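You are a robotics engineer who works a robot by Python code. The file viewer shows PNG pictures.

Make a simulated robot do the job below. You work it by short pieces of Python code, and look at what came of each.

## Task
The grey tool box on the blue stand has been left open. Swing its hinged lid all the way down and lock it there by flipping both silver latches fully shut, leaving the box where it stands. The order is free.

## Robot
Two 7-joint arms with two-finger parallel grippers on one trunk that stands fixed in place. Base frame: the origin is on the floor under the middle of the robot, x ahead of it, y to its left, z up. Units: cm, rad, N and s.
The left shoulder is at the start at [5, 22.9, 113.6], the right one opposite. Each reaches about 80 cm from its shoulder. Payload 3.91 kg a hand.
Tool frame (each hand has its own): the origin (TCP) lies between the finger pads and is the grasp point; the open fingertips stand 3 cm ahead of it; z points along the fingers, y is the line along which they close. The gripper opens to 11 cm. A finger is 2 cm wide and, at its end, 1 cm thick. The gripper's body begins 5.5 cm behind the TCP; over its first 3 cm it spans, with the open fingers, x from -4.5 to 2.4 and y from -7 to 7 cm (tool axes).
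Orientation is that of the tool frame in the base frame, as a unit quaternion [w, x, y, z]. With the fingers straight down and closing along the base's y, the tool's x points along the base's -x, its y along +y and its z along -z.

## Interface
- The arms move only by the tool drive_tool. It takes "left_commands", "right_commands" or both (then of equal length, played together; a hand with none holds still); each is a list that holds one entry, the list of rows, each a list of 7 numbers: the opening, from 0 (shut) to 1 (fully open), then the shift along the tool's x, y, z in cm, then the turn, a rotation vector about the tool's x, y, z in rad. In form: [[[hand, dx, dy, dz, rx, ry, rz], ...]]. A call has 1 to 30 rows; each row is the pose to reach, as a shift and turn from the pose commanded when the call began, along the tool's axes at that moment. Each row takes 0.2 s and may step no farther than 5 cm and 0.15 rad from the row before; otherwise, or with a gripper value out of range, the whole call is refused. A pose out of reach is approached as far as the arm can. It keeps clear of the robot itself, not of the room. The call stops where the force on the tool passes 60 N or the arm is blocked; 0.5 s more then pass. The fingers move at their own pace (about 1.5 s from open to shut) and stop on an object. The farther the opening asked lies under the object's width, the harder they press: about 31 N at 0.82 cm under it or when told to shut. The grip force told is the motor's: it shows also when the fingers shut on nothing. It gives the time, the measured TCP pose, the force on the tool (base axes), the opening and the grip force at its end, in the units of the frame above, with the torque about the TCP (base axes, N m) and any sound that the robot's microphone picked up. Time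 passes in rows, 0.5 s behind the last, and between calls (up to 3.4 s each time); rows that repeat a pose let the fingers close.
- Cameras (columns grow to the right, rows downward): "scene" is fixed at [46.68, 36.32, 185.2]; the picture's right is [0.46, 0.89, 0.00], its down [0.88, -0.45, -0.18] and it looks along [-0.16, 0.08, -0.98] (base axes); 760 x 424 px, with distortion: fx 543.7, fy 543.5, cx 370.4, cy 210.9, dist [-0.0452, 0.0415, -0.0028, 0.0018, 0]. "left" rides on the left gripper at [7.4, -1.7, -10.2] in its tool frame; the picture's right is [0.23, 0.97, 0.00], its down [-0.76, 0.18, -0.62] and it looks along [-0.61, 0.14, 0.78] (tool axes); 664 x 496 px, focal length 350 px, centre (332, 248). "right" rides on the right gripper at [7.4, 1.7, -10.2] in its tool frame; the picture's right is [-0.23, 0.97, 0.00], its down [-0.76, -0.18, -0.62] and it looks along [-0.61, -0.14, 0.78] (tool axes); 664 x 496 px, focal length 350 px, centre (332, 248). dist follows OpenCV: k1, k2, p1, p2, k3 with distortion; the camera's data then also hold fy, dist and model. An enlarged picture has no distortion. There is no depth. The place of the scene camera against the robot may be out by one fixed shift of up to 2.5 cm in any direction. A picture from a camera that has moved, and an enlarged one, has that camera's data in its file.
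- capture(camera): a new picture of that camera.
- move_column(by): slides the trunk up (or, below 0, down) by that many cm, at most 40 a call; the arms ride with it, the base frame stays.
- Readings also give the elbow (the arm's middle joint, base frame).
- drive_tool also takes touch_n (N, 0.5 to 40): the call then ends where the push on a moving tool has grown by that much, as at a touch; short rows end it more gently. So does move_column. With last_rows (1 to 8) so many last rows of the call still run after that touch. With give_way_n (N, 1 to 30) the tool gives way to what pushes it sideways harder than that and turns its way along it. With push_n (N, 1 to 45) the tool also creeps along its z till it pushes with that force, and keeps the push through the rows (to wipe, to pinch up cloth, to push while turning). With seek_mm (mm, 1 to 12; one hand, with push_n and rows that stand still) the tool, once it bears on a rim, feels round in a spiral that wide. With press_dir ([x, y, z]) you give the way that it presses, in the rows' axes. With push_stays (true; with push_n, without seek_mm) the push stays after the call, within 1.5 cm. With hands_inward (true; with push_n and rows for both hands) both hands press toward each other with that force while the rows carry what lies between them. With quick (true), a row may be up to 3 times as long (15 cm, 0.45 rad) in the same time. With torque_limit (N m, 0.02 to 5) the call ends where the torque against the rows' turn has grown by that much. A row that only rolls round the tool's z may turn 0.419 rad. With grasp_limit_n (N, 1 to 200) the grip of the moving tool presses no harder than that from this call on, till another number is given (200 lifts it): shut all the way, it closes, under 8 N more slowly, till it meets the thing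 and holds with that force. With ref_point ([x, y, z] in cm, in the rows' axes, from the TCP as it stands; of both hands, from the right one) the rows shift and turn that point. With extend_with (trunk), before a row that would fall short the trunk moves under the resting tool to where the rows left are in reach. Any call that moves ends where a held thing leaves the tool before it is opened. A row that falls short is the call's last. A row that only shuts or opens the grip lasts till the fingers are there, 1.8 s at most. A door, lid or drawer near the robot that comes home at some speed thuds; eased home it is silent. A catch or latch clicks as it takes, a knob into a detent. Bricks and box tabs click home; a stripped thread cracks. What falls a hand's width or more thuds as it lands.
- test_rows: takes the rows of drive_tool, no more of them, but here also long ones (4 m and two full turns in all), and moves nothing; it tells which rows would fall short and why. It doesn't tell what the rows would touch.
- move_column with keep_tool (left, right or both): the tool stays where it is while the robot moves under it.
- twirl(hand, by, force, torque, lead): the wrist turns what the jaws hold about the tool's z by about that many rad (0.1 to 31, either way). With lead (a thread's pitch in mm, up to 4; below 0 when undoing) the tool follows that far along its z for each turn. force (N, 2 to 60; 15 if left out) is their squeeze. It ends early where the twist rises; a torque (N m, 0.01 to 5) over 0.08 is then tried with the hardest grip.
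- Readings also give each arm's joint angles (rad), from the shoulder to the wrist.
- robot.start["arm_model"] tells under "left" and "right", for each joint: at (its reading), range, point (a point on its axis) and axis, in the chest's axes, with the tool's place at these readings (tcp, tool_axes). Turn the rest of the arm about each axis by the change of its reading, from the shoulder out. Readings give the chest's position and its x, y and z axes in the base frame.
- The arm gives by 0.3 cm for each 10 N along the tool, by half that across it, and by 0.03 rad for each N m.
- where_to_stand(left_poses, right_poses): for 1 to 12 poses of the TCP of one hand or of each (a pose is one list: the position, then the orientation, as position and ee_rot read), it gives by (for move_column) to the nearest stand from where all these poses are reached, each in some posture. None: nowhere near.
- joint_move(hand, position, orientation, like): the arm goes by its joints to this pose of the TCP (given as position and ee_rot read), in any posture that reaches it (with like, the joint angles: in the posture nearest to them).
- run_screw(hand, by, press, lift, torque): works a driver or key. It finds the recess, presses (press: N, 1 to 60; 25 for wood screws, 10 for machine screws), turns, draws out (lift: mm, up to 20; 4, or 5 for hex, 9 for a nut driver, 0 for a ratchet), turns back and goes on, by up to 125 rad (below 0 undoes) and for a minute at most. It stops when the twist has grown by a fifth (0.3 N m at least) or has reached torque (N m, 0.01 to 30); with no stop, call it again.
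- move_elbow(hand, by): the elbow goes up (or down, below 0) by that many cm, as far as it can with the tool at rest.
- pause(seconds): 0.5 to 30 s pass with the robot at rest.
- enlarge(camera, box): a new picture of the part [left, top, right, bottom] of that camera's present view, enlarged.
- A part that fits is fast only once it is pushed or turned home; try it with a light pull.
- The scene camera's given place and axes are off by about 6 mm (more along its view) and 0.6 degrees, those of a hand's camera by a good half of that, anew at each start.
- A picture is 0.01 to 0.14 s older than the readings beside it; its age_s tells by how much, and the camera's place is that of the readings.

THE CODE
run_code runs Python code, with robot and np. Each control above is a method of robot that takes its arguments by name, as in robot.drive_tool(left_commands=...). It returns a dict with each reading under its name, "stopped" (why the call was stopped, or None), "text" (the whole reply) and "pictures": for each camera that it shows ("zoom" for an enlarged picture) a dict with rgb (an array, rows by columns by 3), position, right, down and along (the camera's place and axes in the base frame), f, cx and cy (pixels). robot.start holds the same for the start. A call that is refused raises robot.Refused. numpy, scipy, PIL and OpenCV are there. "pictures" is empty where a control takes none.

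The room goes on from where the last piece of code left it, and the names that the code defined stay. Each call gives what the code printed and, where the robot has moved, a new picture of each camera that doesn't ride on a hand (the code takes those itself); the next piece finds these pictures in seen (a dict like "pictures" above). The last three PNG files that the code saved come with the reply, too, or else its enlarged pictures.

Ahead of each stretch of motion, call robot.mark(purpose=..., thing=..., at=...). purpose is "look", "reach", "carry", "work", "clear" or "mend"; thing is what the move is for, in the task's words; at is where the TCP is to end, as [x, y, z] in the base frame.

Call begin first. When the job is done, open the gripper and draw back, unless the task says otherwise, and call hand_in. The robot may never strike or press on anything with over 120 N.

Request:
begin()

```text
The code runs in /workdir/runs/start0.
t: 0.0
left_position: [22.96, 34.92, 121.89]
left_ee_rot: [0.001, 0.0, 1.0, -0.001]
left_force: [0.0, 0.6, -0.3]
left_torque: [-0.01, 0.0, 0.03]
left_finger_gap: 11.0
left_finger_force: 0.1
left_joint angles: [0.499, 2.182, 0.201, 2.061, 2.447, -1.878, 0.536]
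left_elbow: [-2.08, 48.23, 130.24]
right_position: [34.6, 6.24, 121.96]
right_ee_rot: [0.0, 0.0, 1.0, 0.001]
right_force: [0.0, 0.9, -0.1]
right_torque: [-0.03, 0.0, -0.03]
right_finger_gap: 10.98
right_finger_force: 0.0
right_joint angles: [2.033, -0.005, -1.201, 1.372, -1.15, 1.983, -1.587]
right_elbow: [32.23, -20.66, 128.12]
trunk travel left (down, up): [-35.6, 14.7]
chest position: [0.03, -0.08, 113.62]
chest axes: [[1.0, 0.0, 0.0], [0.0, 1.0, 0.0], [0.0, 0.0, 1.0]]
at 0 s; pictures: scene
```

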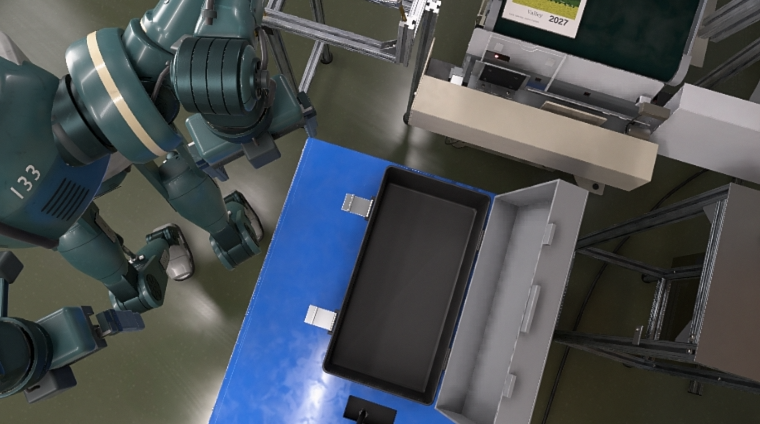

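```python
from PIL import Image
print(robot.start.keys())
print(robot.start['arm_model'])
p=robot.start['pictures']['scene']
print({k:v for k,v in p.items() if k!='rgb'})
L=robot.capture(camera='left'); R=robot.capture(camera='right')
print(L['text']); 
for n,r in (('left',L),('right',R)):
    q=r['pictures'][n]; print({k:v for k,v in q.items() if k!='rgb'})
    Image.fromarray(q['rgb']).save(n+'.png')
z=robot.enlarge(camera='scene',box=[280,140,620,424])
q=z['pictures']['zoom']; print({k:v for k,v in q.items() if k!='rgb'}, q['rgb'].shape)
Image.fromarray(q['rgb']).save('z.png')
```

```text
dict_keys(['stopped', 'text', 't', 'left_position', 'left_ee_rot', 'left_force', 'left_torque', 'left_finger_gap', 'left_finger_force', 'left_joint angles', 'left_elbow', 'right_position', 'right_ee_rot', 'right_force', 'right_torque', 'right_finger_gap', 'right_finger_force', 'right_joint angles', 'right_elbow', 'trunk travel left (down, up)', 'chest position', 'chest axes', 'pictures', 'arm_model'])
{'left': {'at': [0.49986, 2.18166, 0.20036, 2.06123, 2.44695, -1.87867, 0.53599], 'range': [[-1.15192, 2.96706], [-0.40143, 2.56563], [-2.56563, 2.56563], [0.03491, 2.51327], [-2.86234, 2.86234], [-2.00713, 2.00713], [-3.00197, 3.00197]], 'point': [[5.0, 16.46, 0.0], [5.0, 22.9, 0.0], [2.44, 30.52, 4.68], [-1.96, 48.07, 16.83], [6.16, 44.73, 21.21], [22.87, 34.81, 27.4], [22.88, 34.81, 21.9]], 'axis': [[0.0, -1.0, 0.0], [0.8776, 0.0, 0.4793], [0.2749, -0.8192, -0.5034], [0.5594, 0.5621, -0.6092], [-0.8193, 0.4865, -0.3034], [-0.5103, -0.86, -0.0011], [-0.0009, -0.0007, 1.0]], 'slides': [False, False, False, False, False, False, False], 'tcp': [22.89, 34.82, 8.4], 'tool_axes': [[-1.0, -0.0004, -0.0009], [-0.0004, 1.0, 0.0007], [0.0009, 0.0007, -1.0]]}, 'right': {'at': [2.03383, -0.00611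, -1.20148, 1.37148, -1.14982, 1.98322, -1.58563], 'range': [[-1.15192, 2.96706], [-0.40143, 2.56563], [-2.56563, 2.56563], [0.03491, 2.51327], [-2.86234, 2.86234], [-2.00713, 2.00713], [-3.00197, 3.00197]], 'point': [[5.0, -16.46, 0.0], [5.0, -22.9, 0.0], [13.32, -22.84, 4.15], [32.4, -20.85, 14.49], [34.36, -12.42, 19.1], [34.65, 6.26, 27.31], [34.65, 6.27, 21.81]], 'axis': [[0.0, -1.0, 0.0], [0.4467, 0.0, -0.8947], [0.8947, 0.0061, 0.4467], [-0.4146, -0.3609, 0.8354], [0.0142, 0.9153, 0.4025], [-0.9999, 0.0156, -0.0003], [0.0003, 0.0018, -1.0]], 'slides': [False, False, False, False, False, False, False], 'tcp': [34.65, 6.29, 8.31], 'tool_axes': [[-1.0, 0.0007, -0.0003], [0.0007, 1.0, 0.0018], [0.0003, 0.0018, -1.0]]}}
{'position': array([ 46.68,  36.32, 185.2 ]), 'right': array([0.4563, 0.8898, 0.    ]), 'down': array([ 0.8758, -0.4491, -0.177 ]), 'along': array([-0.1575,  0.0808, -0.9842]), 'f': 543.7, 'cx': 370.4, 'cy': 210.9, 'fy': 543.5, 'dist': array([-0.0452,  0.0415, -0.0028,  0.0018,  0.    ]), 'model': 'radial', 'age_s': 0.112}
taken
{'position': array([ 15.49,  32.98, 132.24]), 'right': array([-2.269e-01,  9.740e-01, -3.000e-04]), 'down': array([0.7618, 0.1777, 0.623 ]), 'along': array([ 0.6069,  0.1411, -0.7822]), 'f': 350.5, 'cx': 332.0, 'cy': 248.0, 'age_s': 0.05}
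{'position': array([ 27.16,   7.88, 132.12]), 'right': array([0.2273, 0.9738, 0.0022]), 'down': array([ 0.7603, -0.1788,  0.6245]), 'along': array([ 0.6085, -0.1403, -0.781 ]), 'f': 350.5, 'cx': 332.0, 'cy': 248.0, 'age_s': 0.033}
{'position': array([ 46.68,  36.32, 185.2 ]), 'right': array([0.4563, 0.8898, 0.    ]), 'down': array([ 0.8758, -0.4491, -0.177 ]), 'along': array([-0.1575,  0.0808, -0.9842]), 'f': 797.9, 'cx': 262.0, 'cy': 104.1, 'age_s': 0.112} (422, 760, 3)
at 0 s; pictures: left.png, right.png, z.png
```

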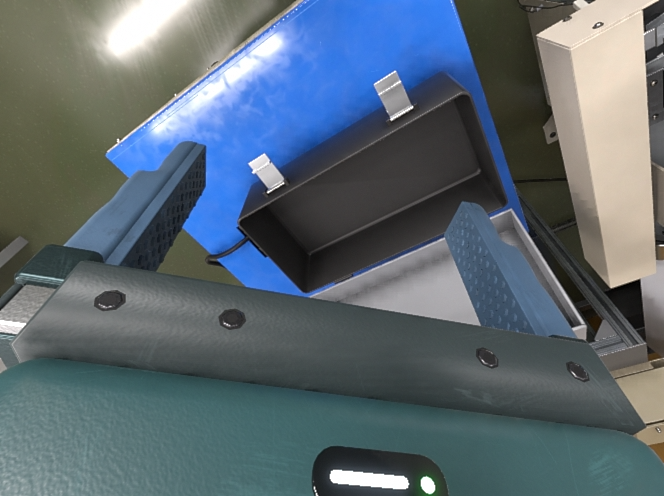

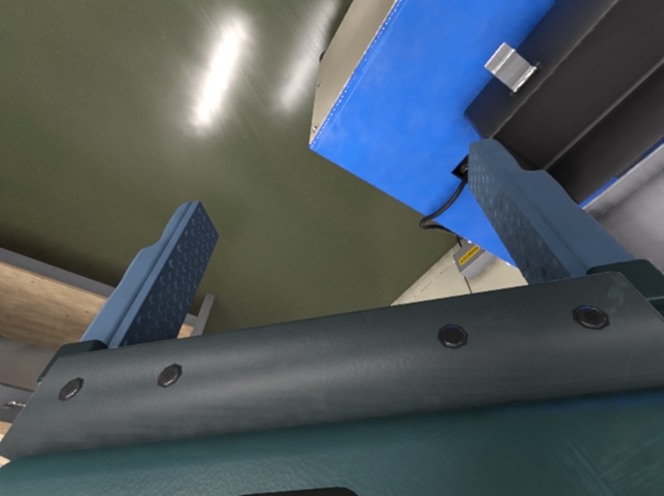

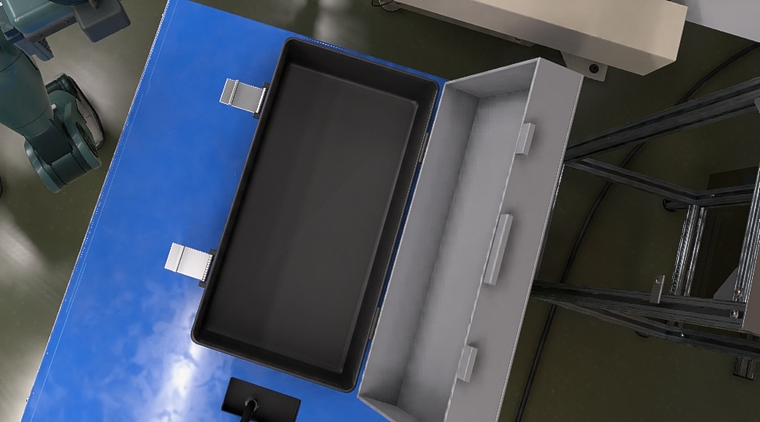

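```python
import cv2
S0=robot.start['pictures']['scene']; L0=L['pictures']['left']; R0=R['pictures']['right']
Z={}
def zoom(name,cam,box,save=True):
    q=robot.enlarge(camera=cam,box=box)['pictures']['zoom']; Z[name]=q
    if save: Image.fromarray(q['rgb']).save(name+'.png')
    print(name,q['rgb'].shape,q['f'],q['cx'],q['cy'])
    return q
zoom('s1','scene',[320,160,440,240]);zoom('s2','scene',[280,290,420,390]);zoom('s3','scene',[460,165,620,275])
```

```text
s1 (422, 760, 3) 2860.2 329.5 267.8
s2 (422, 760, 3) 2257.7 466.0 -329.3
s3 (422, 760, 3) 2067.9 -268.2 174.6
at 0 s; pictures: s1.png, s2.png, s3.png
```

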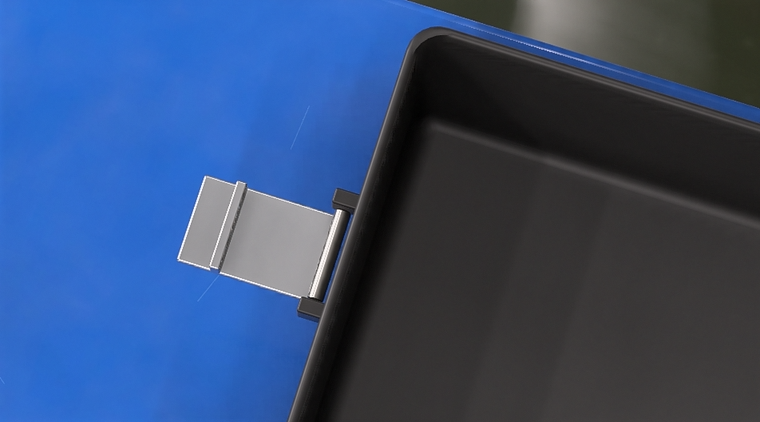

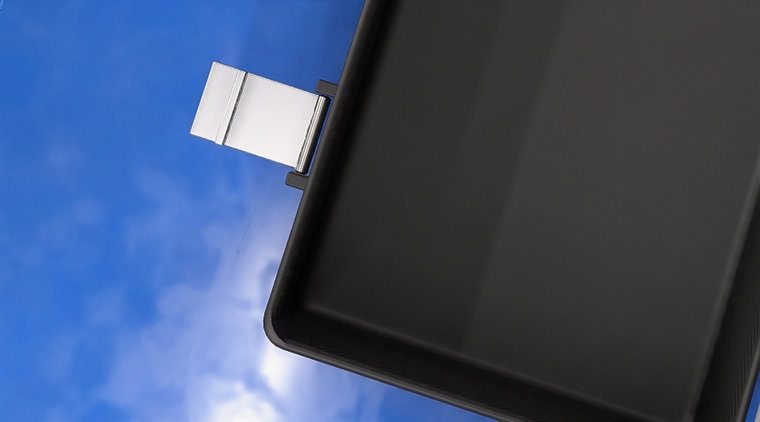

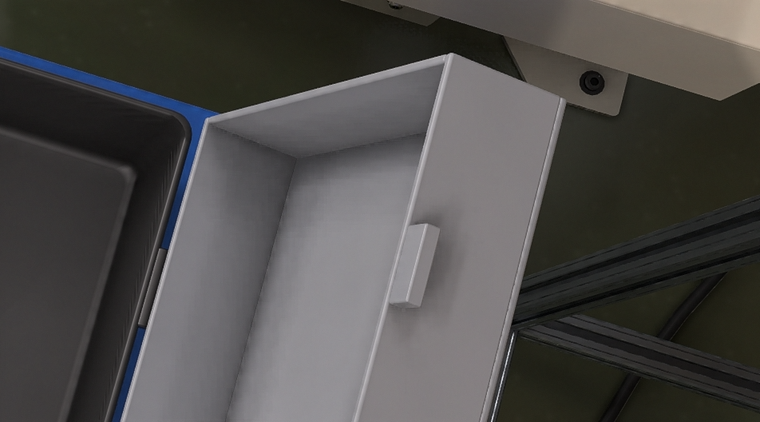

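```python
zoom('l1','left',[355,50,495,150]);zoom('l2','left',[215,140,335,240]);zoom('r1','right',[450,20,580,150])
```

```text
l1 (496, 664, 3) 1662.2 -109.1 949.9
l2 (496, 664, 3) 1738.3 614.7 535.7
r1 (496, 664, 3) 1337.1 -366.2 869.9
at 0 s; pictures: l1.png, l2.png, r1.png
```

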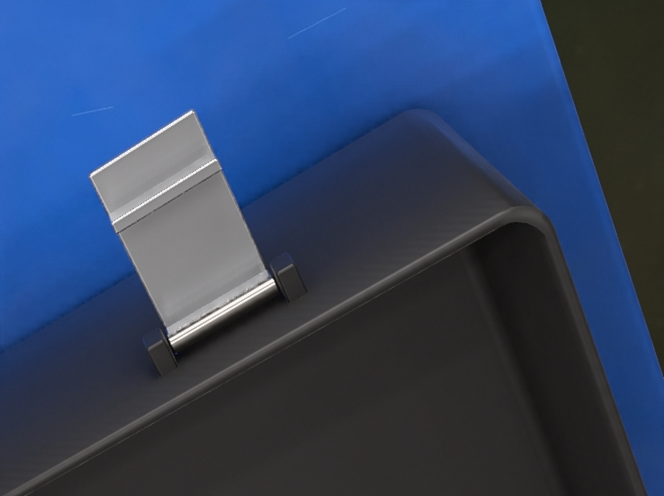

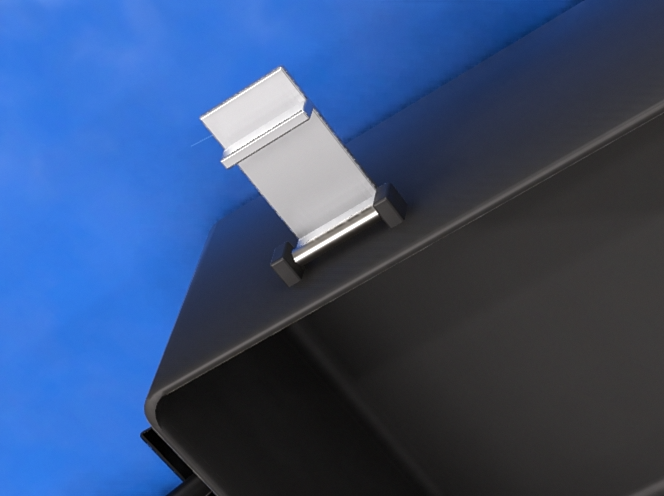

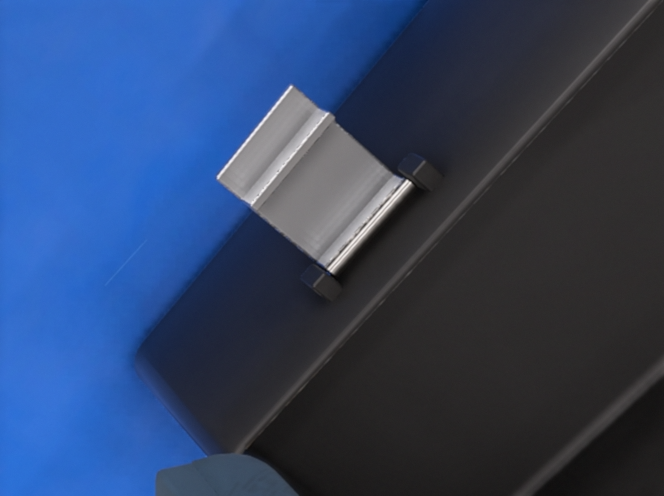

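```python
def ray(q,u,v):
    if 'dist' in q and q.get('dist') is not None:
        K=np.array([[q['f'],0,q['cx']],[0,q.get('fy',q['f']),q['cy']],[0,0,1]])
        x,y=cv2.undistortPoints(np.array([[[u,v]]],float),K,np.array(q['dist']))[0,0]
    else:
        x=(u-q['cx'])/q['f'];y=(v-q['cy'])/q['f']
    d=x*np.array(q['right'])+y*np.array(q['down'])+np.array(q['along'])
    return np.array(q['position'],float),d/np.linalg.norm(d)
def tri(*rs):
    A=np.zeros((3,3));b=np.zeros(3)
    for o,d in rs:
        M=np.eye(3)-np.outer(d,d);A+=M;b+=M@o
    p=np.linalg.solve(A,b)
    return p,[round(float(np.linalg.norm(np.cross(p-o,d))),2) for o,d in rs]
np.set_printoptions(precision=2,suppress=True)
obs={'At1':{'s1':(206,177),'l1':(193,111)},'At2':{'s1':(178,259),'l1':(90,176)},
'Ap1':{'s1':(343,211),'l1':(275,286)},'Ap2':{'s1':(316,298),'l1':(171,345)},
'Bt1':{'s2':(213,62),'l2':(282,67),'r1':(292,85)},'Bt2':{'s2':(191,133),'l2':(201,118),'r1':(217,178)},
'Bp1':{'s2':(324,97),'l2':(378,213),'r1':(411,183)},'Bp2':{'s2':(302,172),'l2':(295,259),'r1':(331,270)}}
for k,o in obs.items():
    print(k,*tri(*[ray(Z[n],*uv) for n,uv in o.items()]))
    if len(o)==3: print('   hands',*tri(*[ray(Z[n],*uv) for n,uv in o.items() if n[0]!='s']), '  s+l',*tri(*[ray(Z[n],*uv) for n,uv in o.items() if n[0]!='r']))
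zoom('l3','left',[430,170,630,370]);zoom('s4','scene',[410,270,600,424]);zoom('l4','left',[190,190,400,340])
```

```text
At1 [24.37 43.11 80.13] [0.76, 0.76]
At2 [26.7  40.8  79.88] [0.76, 0.76]
Ap1 [28.09 46.89 81.37] [0.69, 0.69]
Ap2 [30.52 44.56 80.93] [0.68, 0.68]
Bt1 [40.07 27.37 80.3 ] [1.28, 0.55, 0.77]
   hands [39.56 27.88 80.62] [0.1, 0.1]   s+l [40.71 26.92 78.45] [0.78, 0.78]
Bt2 [42.5  25.05 80.06] [1.26, 0.49, 0.8]
   hands [41.93 25.55 80.53] [0.08, 0.08]   s+l [43.18 24.52 78.26] [0.72, 0.72]
Bp1 [43.82 31.16 81.43] [1.21, 0.48, 0.77]
   hands [43.23 31.57 81.87] [0.1, 0.1]   s+l [44.49 30.83 79.91] [0.72, 0.72]
Bp2 [46.31 28.78 81.13] [1.22, 0.4, 0.86]
   hands [45.54 29.16 81.86] [0.09, 0.09]   s+l [47.07 28.35 79.54] [0.66, 0.66]
l3 (496, 664, 3) 869.1 -159.0 193.4
s4 (422, 760, 3) 1460.4 15.2 -159.2
l4 (496, 664, 3) 1108.1 449.0 194.2
at 0 s; pictures: l3.png, s4.png, l4.png
```

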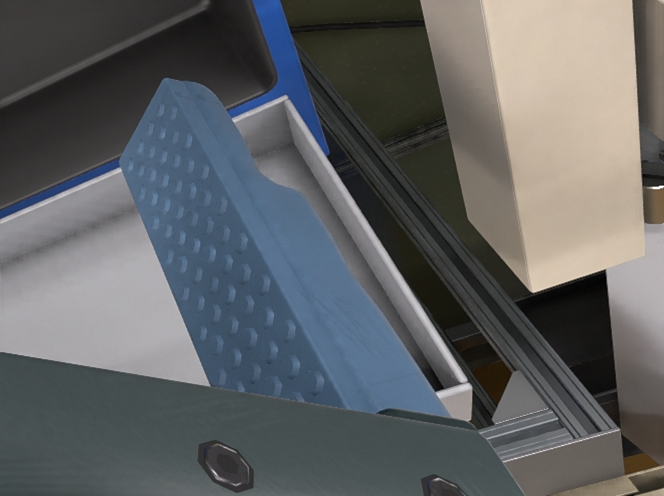

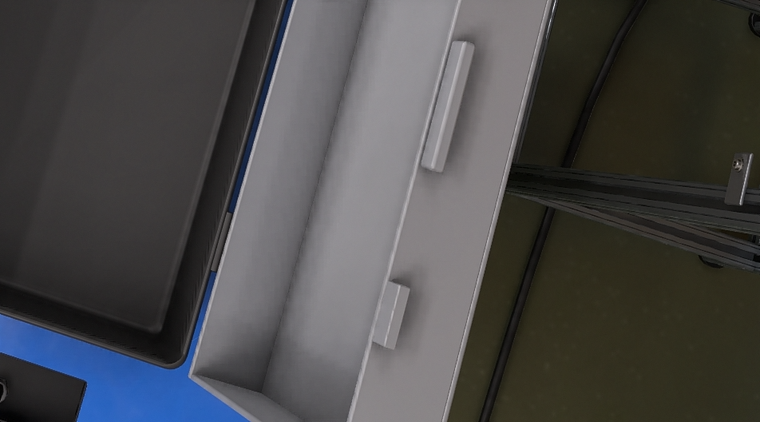

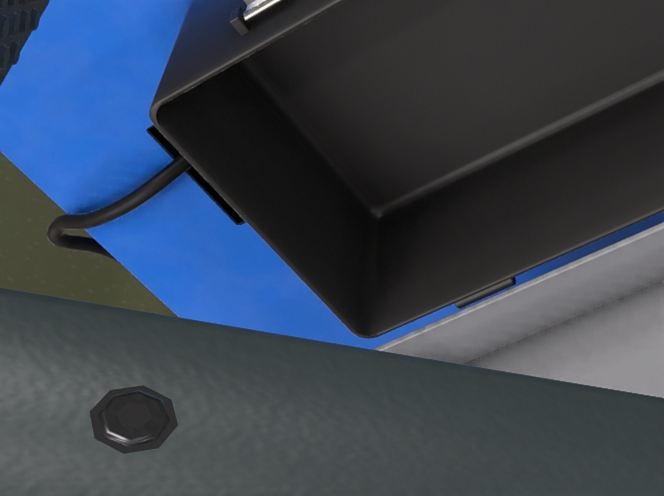

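```python
from scipy.optimize import least_squares
from scipy.spatial.transform import Rotation as Rot
Z['s0']=S0;Z['l0']=L0;Z['r0']=R0
obs.update({'LhA':{'s3':(207,119),'l3':(287,97)},'LfA':{'s3':(451,54),'l3':(470,385)},
'HB1':{'s4':(230,213),'l4':(514,281)},'HB2':{'s4':(214,270),'l4':(458,304)},
'Tc':{'l0':(106,155),'r0':(310,147)}})
names=list(obs)
def adj(q,c):
    R_=Rot.from_rotvec(c[3:]).as_matrix()
    q=dict(q);q['position']=np.array(q['position'])+c[:3]
    for k in('right','down','along'):q[k]=R_@np.array(q[k])
    return q
def proj(q,P):
    d=np.atleast_2d(P)-q['position'];z=d@q['along'];x=d@q['right']/z;y=d@q['down']/z
    if q.get('dist') is not None:
        k1,k2,p1,p2,k3=q['dist'];r2=x*x+y*y;g=1+k1*r2+k2*r2**2
        x,y=x*g+2*p1*x*y+p2*(r2+2*x*x),y*g+p1*(r2+2*y*y)+2*p2*x*y
    return np.stack([q['f']*x+q['cx'],q['f']*y+q['cy']],-1)
def res(x):
    C={'s':x[:6],'l':x[6:12],'r':x[12:18]};P=x[18:].reshape(-1,3);r=[]
    for i,k in enumerate(names):
        for n,uv in obs[k].items():
            q=adj(Z[n],C[n[0]]); r+=list((proj(q,P[i])[0]-uv)/1.5)
    r+=list(C['s'][:3]/1.5)+list(C['s'][3:]/0.008)
    for c in 'lr': r+=list(C[c][:3]/0.25)+list(C[c][3:]/0.004)
    D=dict(zip(names,P))
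    r+=[(D[a][2]-D[b][2])/0.05 for a,b in(('Ap1','Bp2'),('Ap2','Bp1'),('Ap1','Ap2'),('HB1','HB2'))]
    return np.array(r)
x0=np.r_[np.zeros(18),np.concatenate([tri(*[ray(Z[n],*uv) for n,uv in obs[k].items()])[0] for k in names])]
s=least_squares(res,x0);print(s.cost)
C={'s':s.x[:6],'l':s.x[6:12],'r':s.x[12:18]}
for c in C:print(c,C[c][:3],np.degrees(C[c][3:]))
D=dict(zip(names,s.x[18:].reshape(-1,3)))
for k in D:print(k,D[k])
```

```text
5.781033851730692
s [-0.63  0.84 -1.64] [ 0.28  0.23 -0.36]
l [-0.09  0.04  0.02] [-0.05 -0.01  0.13]
r [ 0.11 -0.06  0.02] [-0.03 -0.09 -0.08]
At1 [23.99 43.82 80.18]
At2 [26.29 41.47 80.29]
Ap1 [27.71 47.57 81.34]
Ap2 [30.09 45.17 81.34]
Bt1 [39.8  27.89 80.21]
Bt2 [42.18 25.56 80.11]
Bp1 [43.54 31.65 81.36]
Bp2 [45.91 29.24 81.32]
LhA [38.11 67.85 84.46]
LfA [ 41.89  71.6  104.15]
HB1 [58.61 47.06 83.7 ]
HB2 [61.29 44.3  83.69]
Tc [51.51 -1.88 70.34]
at 0 s; pictures: none, as the robot has not moved
```

```python
O=(D['Ap1']+D['Ap2']+D['Bp1']+D['Bp2'])/4;O[2]=0
U=D['Bp2']+D['Bp1']-D['Ap1']-D['Ap2'];U[2]=0;U/=np.linalg.norm(U);W=np.array([0,0,1.]);V=np.cross(W,U)
B=np.stack([U,V,W],1)
tb=lambda p:(np.array(p)-O)@B
fb=lambda p:O+np.array(p)@B.T
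print(O,U,V)
for k in D:print(k,tb(D[k]))
def cam(n):return adj(Z[n],C[n[0]])
def onpl(n,uv,ax,val):
    o,d=ray(cam(n),*uv);o=tb(o);d=d@B
    return o+d*(val-o[ax])/d[ax]
uA=tb(D['LfA'])[0]
print('lid top front A',onpl('s3',(565,99),0,uA))
print('lid inner back A',onpl('s3',(297,158),0,uA+.3))
for uv in [(410,226),(426,223),(440,229),(421,306),(407,302),(390,303)]:print('keeperA',uv,onpl('s3',uv,2,104.2),onpl('s3',uv,2,105.2))
for uv in [(453,41),(474,43),(442,171),(421,166),(389,281),(409,288),(393,349),(373,342)]:print('s4',uv,onpl('s4',uv,2,104.2),onpl('s4',uv,2,105.5))
for n,uv in [('s1',(400,75)),('s1',(300,390)),('s1',(600,73)),('s2',(340,85)),('s2',(400,390)),('s3',(185,165)),('l1',(300,330)),('l2',(400,258)),('r1',(500,165))]:print('rim',n,onpl(n,uv,2,83.7))
for n,uv in [('l1',(330,152)),('l1',(50,322)),('l2',(480,62)),('r1',(200,275)),('r1',(390,45))]:print('foot',n,onpl(n,uv,1,0.8))
for n,uv in [('s0',(308,138)),('s0',(210,420)),('s0',(494,194)),('l0',(106,155)),('l0',(305,0)),('l0',(453,0)),('l0',(528,233)),('s0',(349,395)),('s0',(397,409))]:print('table',n,onpl(n,uv,2,71),fb(onpl(n,uv,2,71)))
print('shoulders',tb([5,22.9,113.6]),tb([5,-22.9,113.6]),'hands',tb(robot.start['left_position']),tb(robot.start['right_position']))
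zoom('s5','scene',[380,20,760,260]);zoom('r2','right',[400,130,664,330]);zoom('s6','scene',[300,350,440,424])
```

```text
[36.81 38.41  0.  ] [ 0.7  -0.71  0.  ] [ 0.71  0.7  -0.  ]
At1 [-12.88  -5.28  80.18]
At2 [-9.59 -5.3  80.29]
Ap1 [-12.91   0.    81.34]
Ap2 [-9.54 -0.   81.34]
Bt1 [ 9.56 -5.3  80.21]
Bt2 [12.9  -5.25 80.11]
Bp1 [ 9.53  0.01 81.36]
Bp2 [12.92 -0.01 81.32]
LhA [-19.96  21.68  84.46]
LfA [-19.96  26.99 104.15]
HB1 [ 9.23 21.56 83.7 ]
HB2 [13.08 21.51 83.69]
Tc [ 38.94 -17.98  70.34]
lid top front A [-19.96  32.09 103.01]
lid inner back A [-19.66  26.58  83.49]
keeperA (410, 226) [-12.79  27.13 104.2 ] [-12.53  26.86 105.2 ]
keeperA (426, 223) [-13.09  27.7  104.2 ] [-12.83  27.42 105.2 ]
keeperA (440, 229) [-13.03  28.27 104.2 ] [-12.77  27.99 105.2 ]
keeperA (421, 306) [ -9.88  28.31 104.2 ] [ -9.66  28.02 105.2 ]
keeperA (407, 302) [ -9.87  27.75 104.2 ] [ -9.65  27.48 105.2 ]
keeperA (390, 303) [ -9.63  27.14 104.2 ] [ -9.42  26.87 105.2 ]
s4 (453, 41) [ -3.42  27.22 104.2 ] [ -3.24  26.87 105.5 ]
s4 (474, 43) [ -3.66  28.33 104.2 ] [ -3.48  27.96 105.5 ]
s4 (442, 171) [  3.39  28.38 104.2 ] [  3.46  28.01 105.5 ]
s4 (421, 166) [  3.48  27.25 104.2 ] [  3.54  26.9  105.5 ]
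s4 (389, 281) [  9.68  27.16 104.2 ] [  9.65  26.8  105.5 ]
s4 (409, 288) [  9.71  28.25 104.2 ] [  9.67  27.88 105.5 ]
s4 (393, 349) [ 12.91  28.24 104.2 ] [ 12.82  27.87 105.5 ]
s4 (373, 342) [ 12.89  27.15 104.2 ] [ 12.8  26.8 105.5]
rim s1 [-17.85   0.56  83.7 ]
rim s1 [-5.87  0.62 83.7 ]
rim s1 [-20.11   7.39  83.7 ]
rim s2 [ 8.77  0.62 83.7 ]
rim s2 [20.1   7.04 83.7 ]
rim s3 [-17.59  21.38  83.7 ]
rim l1 [-12.95   0.65  83.7 ]
rim l2 [ 8.95  0.79 83.7 ]
rim r1 [ 7.89  0.73 83.7 ]
foot l1 [-16.62   0.8   70.86]
foot l1 [-5.78  0.8  70.96]
foot l2 [ 6.84  0.8  71.1 ]
foot r1 [15.61  0.8  71.56]
foot r1 [ 5.68  0.8  71.35]
table s0 [-23.78 -18.12  71.  ] [ 7.2 42.5 71. ]
table s0 [ 37.4  -17.94  71.  ] [50.45 -0.76 71.  ]
table s0 [-24.04  23.47  71.  ] [36.51 72.01 71.  ]
table l0 [ 38.43 -17.98  71.  ] [51.15 -1.52 71.  ]
table l0 [ -6.09 -18.08  71.  ] [19.7  29.98 71.  ]
table l0 [-24.11  -7.01  71.  ] [14.85 50.57 71.  ]
table l0 [-23.89  41.15  71.  ] [49.16 84.36 71.  ]
table s0 [24.31  6.86 71.  ] [58.81 26.01 71.  ]
table s0 [23.97 16.77 71.  ] [65.6  33.23 71.  ]
shoulders [-11.43 -33.5  113.6 ] [ 21.05 -65.78 113.6 ] hands [ -7.29 -12.28 121.89] [ 21.26 -24.25 121.96]
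s5 (422, 760, 3) 946.5 70.4 333.6
r2 (496, 664, 3) 869.1 -159.4 292.6
s6 (422, 760, 3) 2924.8 383.0 -745.2
at 0 s; pictures: s5.png, r2.png, s6.png
```

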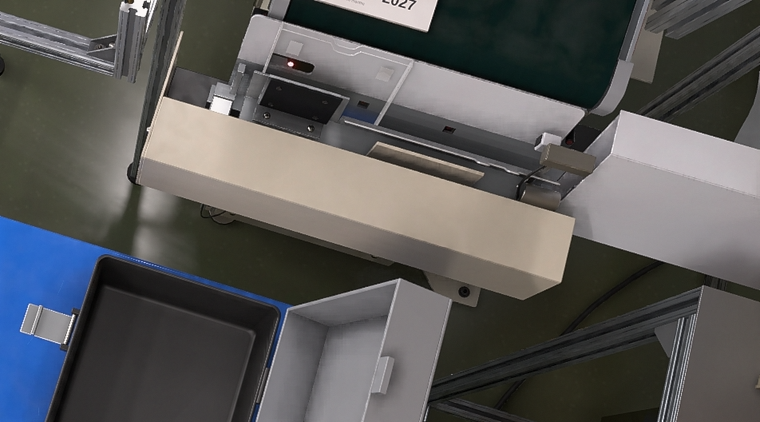

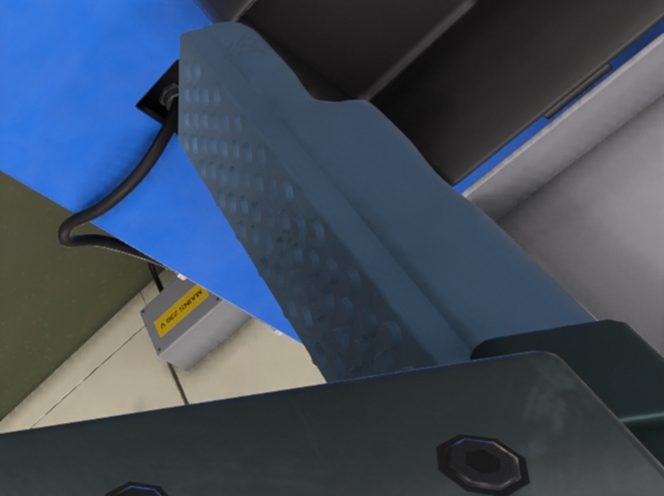

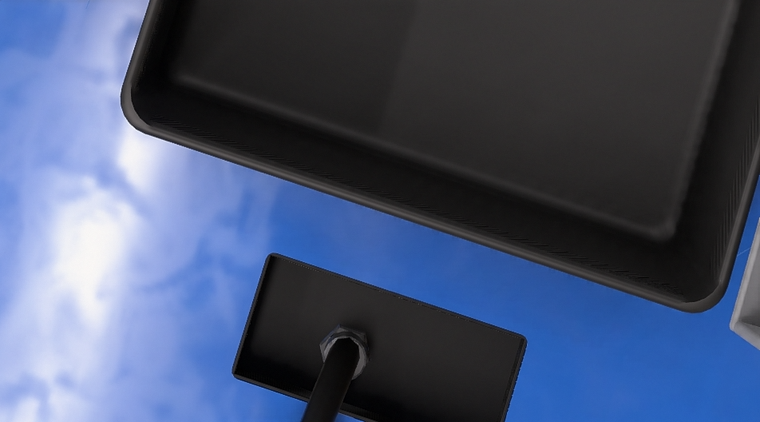

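```python
zoom('s7','scene',[490,278,570,340]);zoom('s8','scene',[520,210,580,260]);zoom('l5','left',[40,120,260,300])
```

```text
s7 (422, 760, 3) 3638.6 -693.4 -451.2
s8 (422, 760, 3) 4552.7 -1129.2 6.2
l5 (496, 664, 3) 965.7 833.5 352.7
at 0 s; pictures: s7.png, s8.png, l5.png
```

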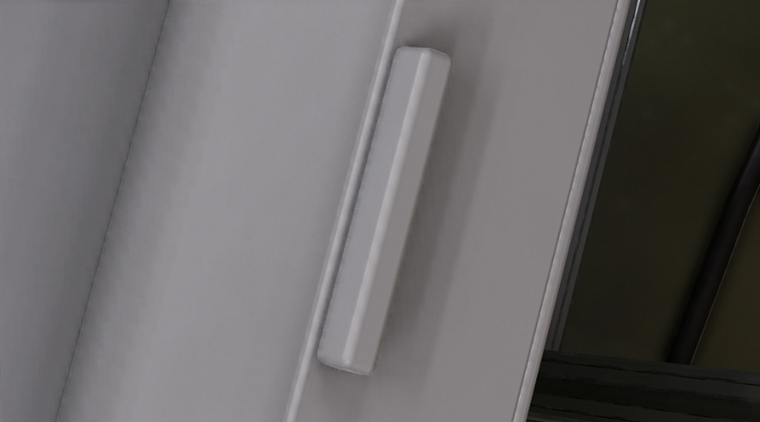

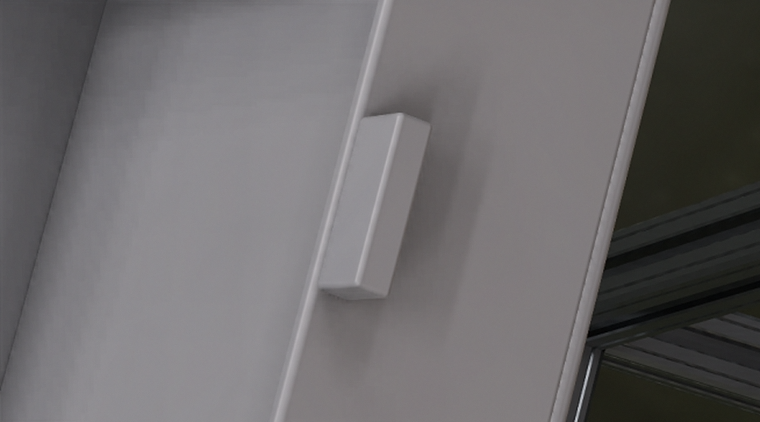

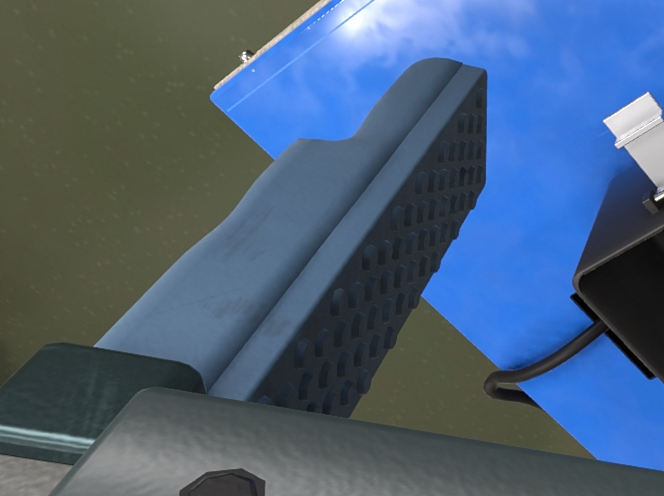

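```python
H=np.array([21.55,83.7])
th0=np.pi-np.arctan2(104.15-84.46,26.99-21.68);print(np.degrees(th0))
def er(t):return np.array([0,-np.cos(t),np.sin(t)])
def eh(t):return np.array([0,np.sin(t),np.cos(t)])
def tolid(p,t):d=np.array(p)-np.r_[0,H];return np.array([d[0],d@er(t),d@eh(t)])
def fromlid(u,r,h,t):return np.r_[u,H]+r*er(t)+h*eh(t)
print(tolid(tb(D['LhA']),th0),tolid(tb(D['LfA']),th0),tolid([-19.96,32.09,103.01],th0))
def onlid(n,uv,ax,val,t=th0):
    o,d=ray(cam(n),*uv);a=tolid(tb(o),t);b=tolid(tb(o+d),t)-a
    return a+b*(val-a[ax])/b[ax]
Rf=21.16
for n,edge,base,tip,top in [('s7',(344,200),(357,200),(389,205),(411,210)),('s8',(334,200),(341,200),(379,205),(407,212))]:
    e=onlid(n,edge,1,Rf);b=onlid(n,base,1,Rf);t=onlid(n,tip,2,b[2]);tt=onlid(n,top,1,t[1]);print(n,e,b,t,tt)
print('top',onlid('s7',(585,210),1,Rf))
def Rq(q):return Rot.from_quat(np.r_[q[1:],q[0]]).as_matrix()
Pl=np.array(robot.start['left_position']);Rl=Rq(robot.start['left_ee_rot'])
def ontool(n,uv,ax,val):
    o,d=ray(Z[n],*uv);o=(o-Pl)@Rl;d=d@Rl
    return o+d*(val-o[ax])/d[ax]
for uv in [(487,70),(485,185),(250,400),(350,415)]:print('pad',ontool('l5',uv,1,-5.5))
for uv in [(487,70),(462,63),(440,58),(415,63),(395,85),(357,137),(300,140),(260,180),(225,222),(95,347)]:print('side',ontool('l5',uv,0,1.0))
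# neighbouring machine
for a,b in [(('s0',(658,144)),('l0',(655,270))),(('s0',(630,190)),('l0',(611,287))),(('s0',(409,123)),('l0',(538,35))),(('s0',(421,75)),('l0',(645,5)))]:
    p,e=tri(ray(cam(a[0]),*a[1]),ray(cam(b[0]),*b[1]));print(tb(p),e)
```

```text
105.09248704590357
[-19.96   0.77  -0.08] [-19.96  21.16  -0.07] [-19.96  21.39   5.15]
s7 [ 0.07 21.16 -0.11] [-0.02 21.16  0.19] [-0.01 22.45  0.19] [-0.06 22.45  0.72]
s8 [-11.25  21.16  -0.06] [-11.29  21.16   0.07] [-11.12  22.41   0.07] [-11.19  22.41   0.62]
top [-1.46 21.16  5.57]
pad [ 1.1  -5.5   2.87]
pad [-0.75 -5.5   2.82]
pad [ 1.14 -5.5  -4.26]
pad [-0.7  -5.5  -2.47]
side [ 1.   -5.56  3.08]
side [ 1.   -5.92  3.14]
side [ 1.   -6.23  3.15]
side [ 1.   -6.48  2.82]
side [ 1.   -6.48  2.05]
side [ 1.   -6.41  0.52]
side [ 1.   -6.94  0.2 ]
side [ 1.   -6.95 -0.79]
side [ 1.   -6.91 -1.68]
side [ 1.   -6.98 -3.79]
[-39.13  48.76  84.5 ] [0.1, 0.1]
[-29.02  44.46  87.56] [1.27, 1.27]
[-31.67   1.88  76.3 ] [0.06, 0.06]
[-38.49   1.53  85.73] [0.22, 0.22]
at 0 s; pictures: none, as the robot has not moved
```

```python
for k,o in {'foot1':{'l2':(375,190),'r1':(388,170)},'foot2':{'l2':(300,238),'r1':(312,255)},'hook1':{'l2':(308,116),'r1':(333,117),'s2':(243,71)},'hook2':{'l2':(222,162),'r1':(253,207),'s2':(219,144)}}.items():
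    p,e=tri(*[ray(cam(n),*uv) for n,uv in o.items()]);print(k,tb(p),e)
rad=np.radians
def Rtool(phi,yaw=0):
    p=rad(phi);M=np.array([[-1,0,0],[0,np.sin(p),np.cos(p)],[0,np.cos(p),-np.sin(p)]]).T
    return B@Rot.from_euler('z',rad(yaw)).as_matrix()@M
G=7.0
def pose_at(pb,ptool,phi,yaw=0):
    R_=Rtool(phi,yaw);return fb(pb)-R_@np.array(ptool,float),R_
def pull(th,phi,e,clear=0,g=G,u=0):return pose_at(fromlid(u,21.16,5.3,rad(th)),[0,g/2-clear,3-e],phi)
def bear(th,phi,e,clear=0,g=G,u=0):return pose_at(fromlid(u,22.45,0.2,rad(th)),[0,-g/2+clear,3-e],phi)
PIN=np.array([0,81.34])
def latch(u,a,phi,s=4.3,off=1.3,g=G,yaw=0):
    a=rad(a);p=PIN+s*np.array([-np.sin(a),np.cos(a)])+off*np.array([-np.cos(a),-np.sin(a)])
    return pose_at(np.r_[u,p],[0,-g/2,3],phi,yaw)
def rows_from(cur,poses,gs):
    P0,R0_=cur
    if np.isscalar(gs):gs=[gs]*len(poses)
    return [[[float(g/11)]+[float(x) for x in R0_.T@(P-P0)]+[float(x) for x in Rot.from_matrix(R0_.T@R_).as_rotvec()] for (P,R_),g in zip(poses,gs)]]
def quat(R_):q=Rot.from_matrix(R_).as_quat();return [float(x) for x in np.r_[q[3],q[:3]]]
cur=(Pl,Rl)
for ph0,ph1,phl in [(62,25,25),(68,30,30),(62,30,40)]:
    key=[pull(105,ph0,-4,1.5),pull(105,ph0,3,1.5),pull(105,ph0,3),pull(90,ph0,2.3),pull(70,60,1.6),bear(50,52,2.6),bear(30,40,2.2),bear(10,ph1+3,1),bear(0,ph1,.9),bear(0,ph1,-6)]
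    for u in(11.2,-11.2):key+=[latch(u,90,phl,7,2.8),latch(u,90,phl),latch(u,45,phl),latch(u,0,phl),latch(u,0,phl,off=6)]
    print(ph0,ph1,phl,robot.test_rows(left_commands=rows_from(cur,key,G))['text'])
    print(robot.where_to_stand(left_poses=[[float(x) for x in key[i][0]]+quat(key[i][1]) for i in(0,1,5,8,9,10,13,15,18)])['text'])
```

```text
foot1 [ 9.57 -0.35 80.23] [0.05, 0.05]
foot2 [12.89 -0.18 79.97] [0.1, 0.1]
hook1 [ 9.54 -3.8  81.1 ] [0.03, 0.03, 0.03]
hook2 [12.92 -3.87 80.93] [0.07, 0.04, 0.04]
62 25 25 left hand would fall short: row 10, 11, 12, 13, 14, 15, 16, 17, 18, 19, 20 (row 10: joint 1, 2 at its end (1 is at the shoulder); short by 5.8 cm and 0.0 rad; the last pose is in reach with the trunk moved by 10.0 cm; with extend_with the robot looks for a place from which the rows are in reach)
by: 10.0
68 30 30 left hand would fall short: row 10, 11, 12, 13, 14, 15, 16, 17, 18, 19, 20 (row 10: joint 1, 4 at its end (1 is at the shoulder); short by 4.0 cm and 0.0 rad; the last pose is in reach with the trunk moved by 10.0 cm; with extend_with the robot looks for a place from which the rows are in reach)
by: 10.0
62 30 40 left hand would fall short: row 10, 11, 12, 13, 16, 17, 18, 19, 20 (row 10: joint 1, 4 at its end (1 is at the shoulder); short by 4.0 cm and 0.0 rad; the last pose is in reach with the trunk moved by 10.0 cm; with extend_with the robot looks for a place from which the rows are in reach)
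by: 10.0
at 0 s; pictures: scene
```

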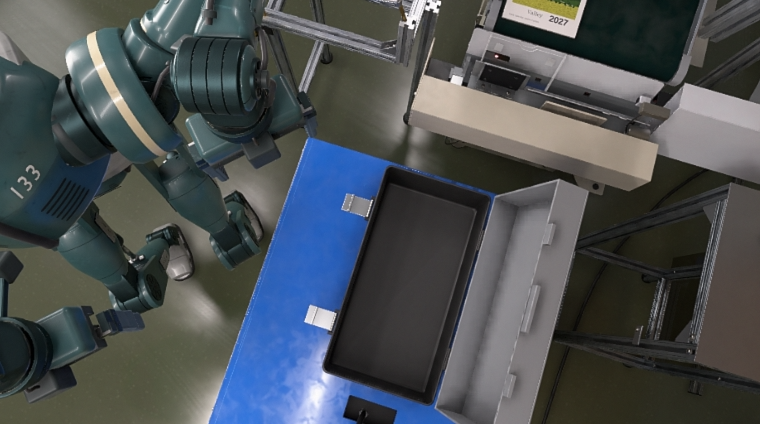

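```python
AM=robot.start['arm_model']
def fk(q,side='left',cz=113.62):
    m=AM[side];R_=np.eye(3);t=np.zeros(3);pts=[]
    for i in range(7):
        p=np.array(m['point'][i]);pts.append(R_@p+t)
        Ri=Rot.from_rotvec(np.array(m['axis'][i])*(q[i]-m['at'][i])).as_matrix()
        t=t+R_@(p-Ri@p);R_=R_@Ri
    c=np.array([0,0,cz])
    return R_@np.array(m['tcp'])+t+c,R_@np.array(m['tool_axes']).T,np.array(pts)+c
def ik(pose,q0,side='left',cz=113.62):
    rg=np.array(AM[side]['range']);mid=rg.mean(1);hw=(rg[:,1]-rg[:,0])/2
    def f(q):
        P,R_,_=fk(q,side,cz)
        return np.r_[(P-pose[0])*3,90*Rot.from_matrix(R_.T@pose[1]).as_rotvec(),.3*(q-q0),.6*((q-mid)/hw)**5]
    s=least_squares(f,np.clip(q0,rg[:,0]+1e-3,rg[:,1]-1e-3),bounds=(rg[:,0],rg[:,1]));return s.x,np.linalg.norm(s.fun[:6])/3
for dz in (10,13):
  for ph0,ph1,phl in [(66,25,25),(66,30,35)]:
    key=[pull(105,ph0,-4,1.5),pull(105,ph0,3,1.5),pull(105,ph0,3),pull(90,ph0,2.3),pull(70,60,1.6),bear(50,52,2.6),bear(30,40,2.2),bear(10,ph1+3,1),bear(0,ph1,.9),bear(0,ph1,-6)]
    for u in(11.2,-11.2):key+=[latch(u,90,phl,7,2.8),latch(u,90,phl),latch(u,45,phl),latch(u,0,phl),latch(u,0,phl,off=6)]
    print(dz,ph0,ph1,phl,robot.test_rows(left_commands=rows_from(cur,[(P-[0,0,dz],R_) for P,R_ in key],G))['text'])
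  q=np.array(AM['left']['at'])
  for k in key:
    q,e=ik(k,q,cz=113.62+dz);pts=fk(q,cz=113.62+dz)[2];print(tb(k[0]),q,round(e,2),'elbow',pts[3])
```

```text
10 66 25 25 left hand would fall short: row 8, 9, 10, 11, 12, 13, 14, 15, 16, 17, 18, 19, 20 (row 8: joint 1, 2 at its end (1 is at the shoulder); short by 2.9 cm and 0.087 rad; another posture of the arm reaches the last pose; with extend_with the robot looks for a place from which the rows are in reach)
10 66 30 35 left hand would fall short: row 8, 9, 10, 11, 12, 13, 14, 15, 16, 17, 18, 19, 20 (row 8: joint 1, 2 at its end (1 is at the shoulder); short by 2.0 cm and 0.035 rad; another posture of the arm reaches the last pose; with extend_with the robot looks for a place from which the rows are in reach)
[  0.    27.47 108.35] [-0.93  2.28  0.37  1.07  1.99 -0.91 -0.81] 0.0 elbow [ 22.73  46.01 134.42]
[  0.    30.32 101.95] [-1.15  2.47  0.05  0.85  2.58 -0.7  -1.09] 0.2 elbow [ 28.11  42.01 131.73]
[  0.    28.95 101.34] [-1.13  2.36  0.27  0.95  2.21 -0.73 -0.9 ] 0.01 elbow [ 26.11  44.35 131.35]
[ -0.    23.37 104.08] [-0.86  2.25  0.25  1.33  1.84 -0.78 -0.58] 0.0 elbow [ 21.24  46.78 135.08]
[  0.    15.56 104.86] [-0.6   2.1   0.19  1.79  1.33 -0.89 -0.1 ] 0.0 elbow [ 15.62  49.46 135.75]
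[ -0.     9.78 103.5 ] [-0.55  2.01  0.15  2.09  0.93 -1.06  0.26] 0.0 elbow [ 13.72  50.84 134.03]
[-0.    3.84 98.29] [-0.9   2.15  0.18  2.3   0.45 -1.29  0.86] 0.0 elbow [ 19.75  48.64 132.84]
[-0.   -0.3  91.82] [-1.15  2.57  0.07  2.3   0.38 -1.39  1.41] 2.56 elbow [ 29.63  39.68 132.4 ]
[ 0.   -0.97 87.98] [-1.15  2.57  0.03  2.29  0.35 -1.35  1.43] 6.59 elbow [ 29.6   39.74 132.38]
[ 0.   -6.94 91.43] [-1.15  2.57  0.12  2.47  0.41 -1.54  1.44] 6.14 elbow [ 29.68  39.58 132.44]
[11.2  -7.45 83.13] [-1.15  2.57  0.31  2.27  0.56 -1.22  1.23] 13.61 elbow [ 29.83  39.28 132.59]
[11.2  -4.75 84.63] [-1.15  2.57  0.31  2.22  0.57 -1.22  1.21] 11.66 elbow [ 29.83  39.28 132.59]
[11.2  -4.41 88.05] [-1.15  2.57  0.36  2.23  0.6  -1.29  1.18] 9.06 elbow [ 29.86  39.2  132.64]
[11.2  -1.75 90.23] [-1.15  2.57  0.37  2.19  0.62 -1.3   1.15] 6.7 elbow [ 29.87  39.19 132.65]
[11.2  -6.45 90.23] [-1.15  2.57  0.41  2.29  0.64 -1.38  1.18] 8.23 elbow [ 29.9   39.11 132.7 ]
[-11.2   -7.45  83.13] [-0.58  1.14 -0.6   2.19 -0.57 -1.42  0.56] 0.0 elbow [ -1.31  50.62 111.09]
[-11.2   -4.75  84.63] [-0.5   1.26 -0.64  2.21 -0.46 -1.41  0.61] 0.0 elbow [  1.36  52.1  113.65]
[-11.2   -4.41  88.05] [-0.45  1.41 -0.7   2.32 -0.38 -1.47  0.68] 0.0 elbow [  3.7   53.31 117.38]
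[-11.2   -1.75  90.23] [-0.36  1.54 -0.72  2.33 -0.26 -1.42  0.72] 0.0 elbow [  5.61  53.85 120.98]
[-11.2   -6.45  90.23] [-0.38  1.47 -0.82  2.42 -0.38 -1.56  0.71] 0.0 elbow [  4.55  53.58 118.74]
13 66 25 25 left hand would fall short: row 2, 3, 8, 9, 10, 11, 12, 13, 14, 15, 16, 17, 18, 19, 20 (row 2: joint 1 at its end (1 is at the shoulder); short by 1.8 cm and 0.0 rad; another posture of the arm reaches the last pose; with extend_with the robot looks for a place from which the rows are in reach)
13 66 30 35 left hand would fall short: row 2, 3, 8, 9, 10, 11, 12, 13, 14, 15, 16, 17, 18, 19, 20 (row 2: joint 1 at its end (1 is at the shoulder); short by 1.8 cm and 0.0 rad; another posture of the arm reaches the last pose; with extend_with the robot looks for a place from which the rows are in reach)
[  0.    27.47 108.35] [ 1.15  1.03 -0.86  1.07  0.94 -1.44 -0.86] 0.0 elbow [ 21.39  48.63 120.72]
[  0.    30.32 101.95] [ 1.13  0.91 -0.9   0.8   0.93 -1.25 -0.96] 0.0 elbow [ 23.81  46.46 119.13]
[  0.    28.95 101.34] [ 1.09  0.96 -0.93  0.92  0.95 -1.26 -0.89] 0.0 elbow [ 22.38  47.44 118.82]
[ -0.    23.37 104.08] [ 1.04  1.15 -0.97  1.32  1.01 -1.36 -0.66] 0.0 elbow [ 17.87  50.47 120.35]
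[  0.    15.56 104.86] [ 0.96  1.34 -1.03  1.78  0.94 -1.36 -0.32] 0.0 elbow [ 12.77  52.69 122.43]
[ -0.     9.78 103.5 ] [ 0.88  1.42 -1.1   2.07  0.71 -1.37 -0.02] 0.0 elbow [ 10.57  53.27 123.17]
[-0.    3.84 98.29] [ 0.7   1.35 -1.26  2.24  0.21 -1.49  0.33] 0.0 elbow [ 11.07  52.72 120.35]
[-0.   -0.3  91.82] [ 0.5   1.18 -1.35  2.17 -0.15 -1.61  0.5 ] 0.0 elbow [ 11.97  50.78 114.81]
[ 0.   -0.97 87.98] [ 0.37  1.08 -1.31  2.05 -0.3  -1.6   0.53] 0.0 elbow [ 11.42  49.29 111.54]
[ 0.   -6.94 91.43] [ 0.01  0.98 -0.98  2.25 -0.49 -1.75  0.32] 0.0 elbow [  6.35  47.67 107.91]
[11.2  -7.45 83.13] [ 0.1   0.51 -0.88  1.8  -0.56 -1.59  0.14] 0.0 elbow [ 8.93 36.62 99.02]
[11.2  -4.75 84.63] [ 0.04  0.47 -0.71  1.82 -0.58 -1.51  0.  ] 0.0 elbow [ 7.75 35.81 98.5 ]
[11.2  -4.41 88.05] [-0.03  0.39 -0.55  1.92 -0.63 -1.51 -0.18] 0.0 elbow [ 5.97 33.65 97.49]
[11.2  -1.75 90.23] [-0.02  0.33 -0.42  1.94 -0.62 -1.46 -0.33] 0.0 elbow [ 6.11 32.2  97.  ]
[11.2  -6.45 90.23] [-0.14  0.2  -0.42  2.01 -0.77 -1.46 -0.37] 0.0 elbow [ 2.63 28.31 96.12]
[-11.2   -7.45  83.13] [-0.8   0.65 -0.16  2.08 -0.74 -1.08  0.19] 0.0 elbow [-11.49  41.5  107.98]
[-11.2   -4.75  84.63] [-0.75  0.85 -0.21  2.1  -0.61 -1.17  0.28] 0.0 elbow [ -7.79  45.93 110.15]
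[-11.2   -4.41  88.05] [-0.71  1.15 -0.36  2.22 -0.49 -1.34  0.48] 0.0 elbow [ -2.22  50.93 115.32]
[-11.2   -1.75  90.23] [-0.57  1.38 -0.49  2.24 -0.35 -1.37  0.62] 0.0 elbow [  2.72  53.13 119.84]
[-11.2   -6.45  90.23] [-0.53  1.33 -0.66  2.32 -0.45 -1.5   0.64] 0.0 elbow [  2.06  52.72 118.41]
at 0 s; pictures: scene
```

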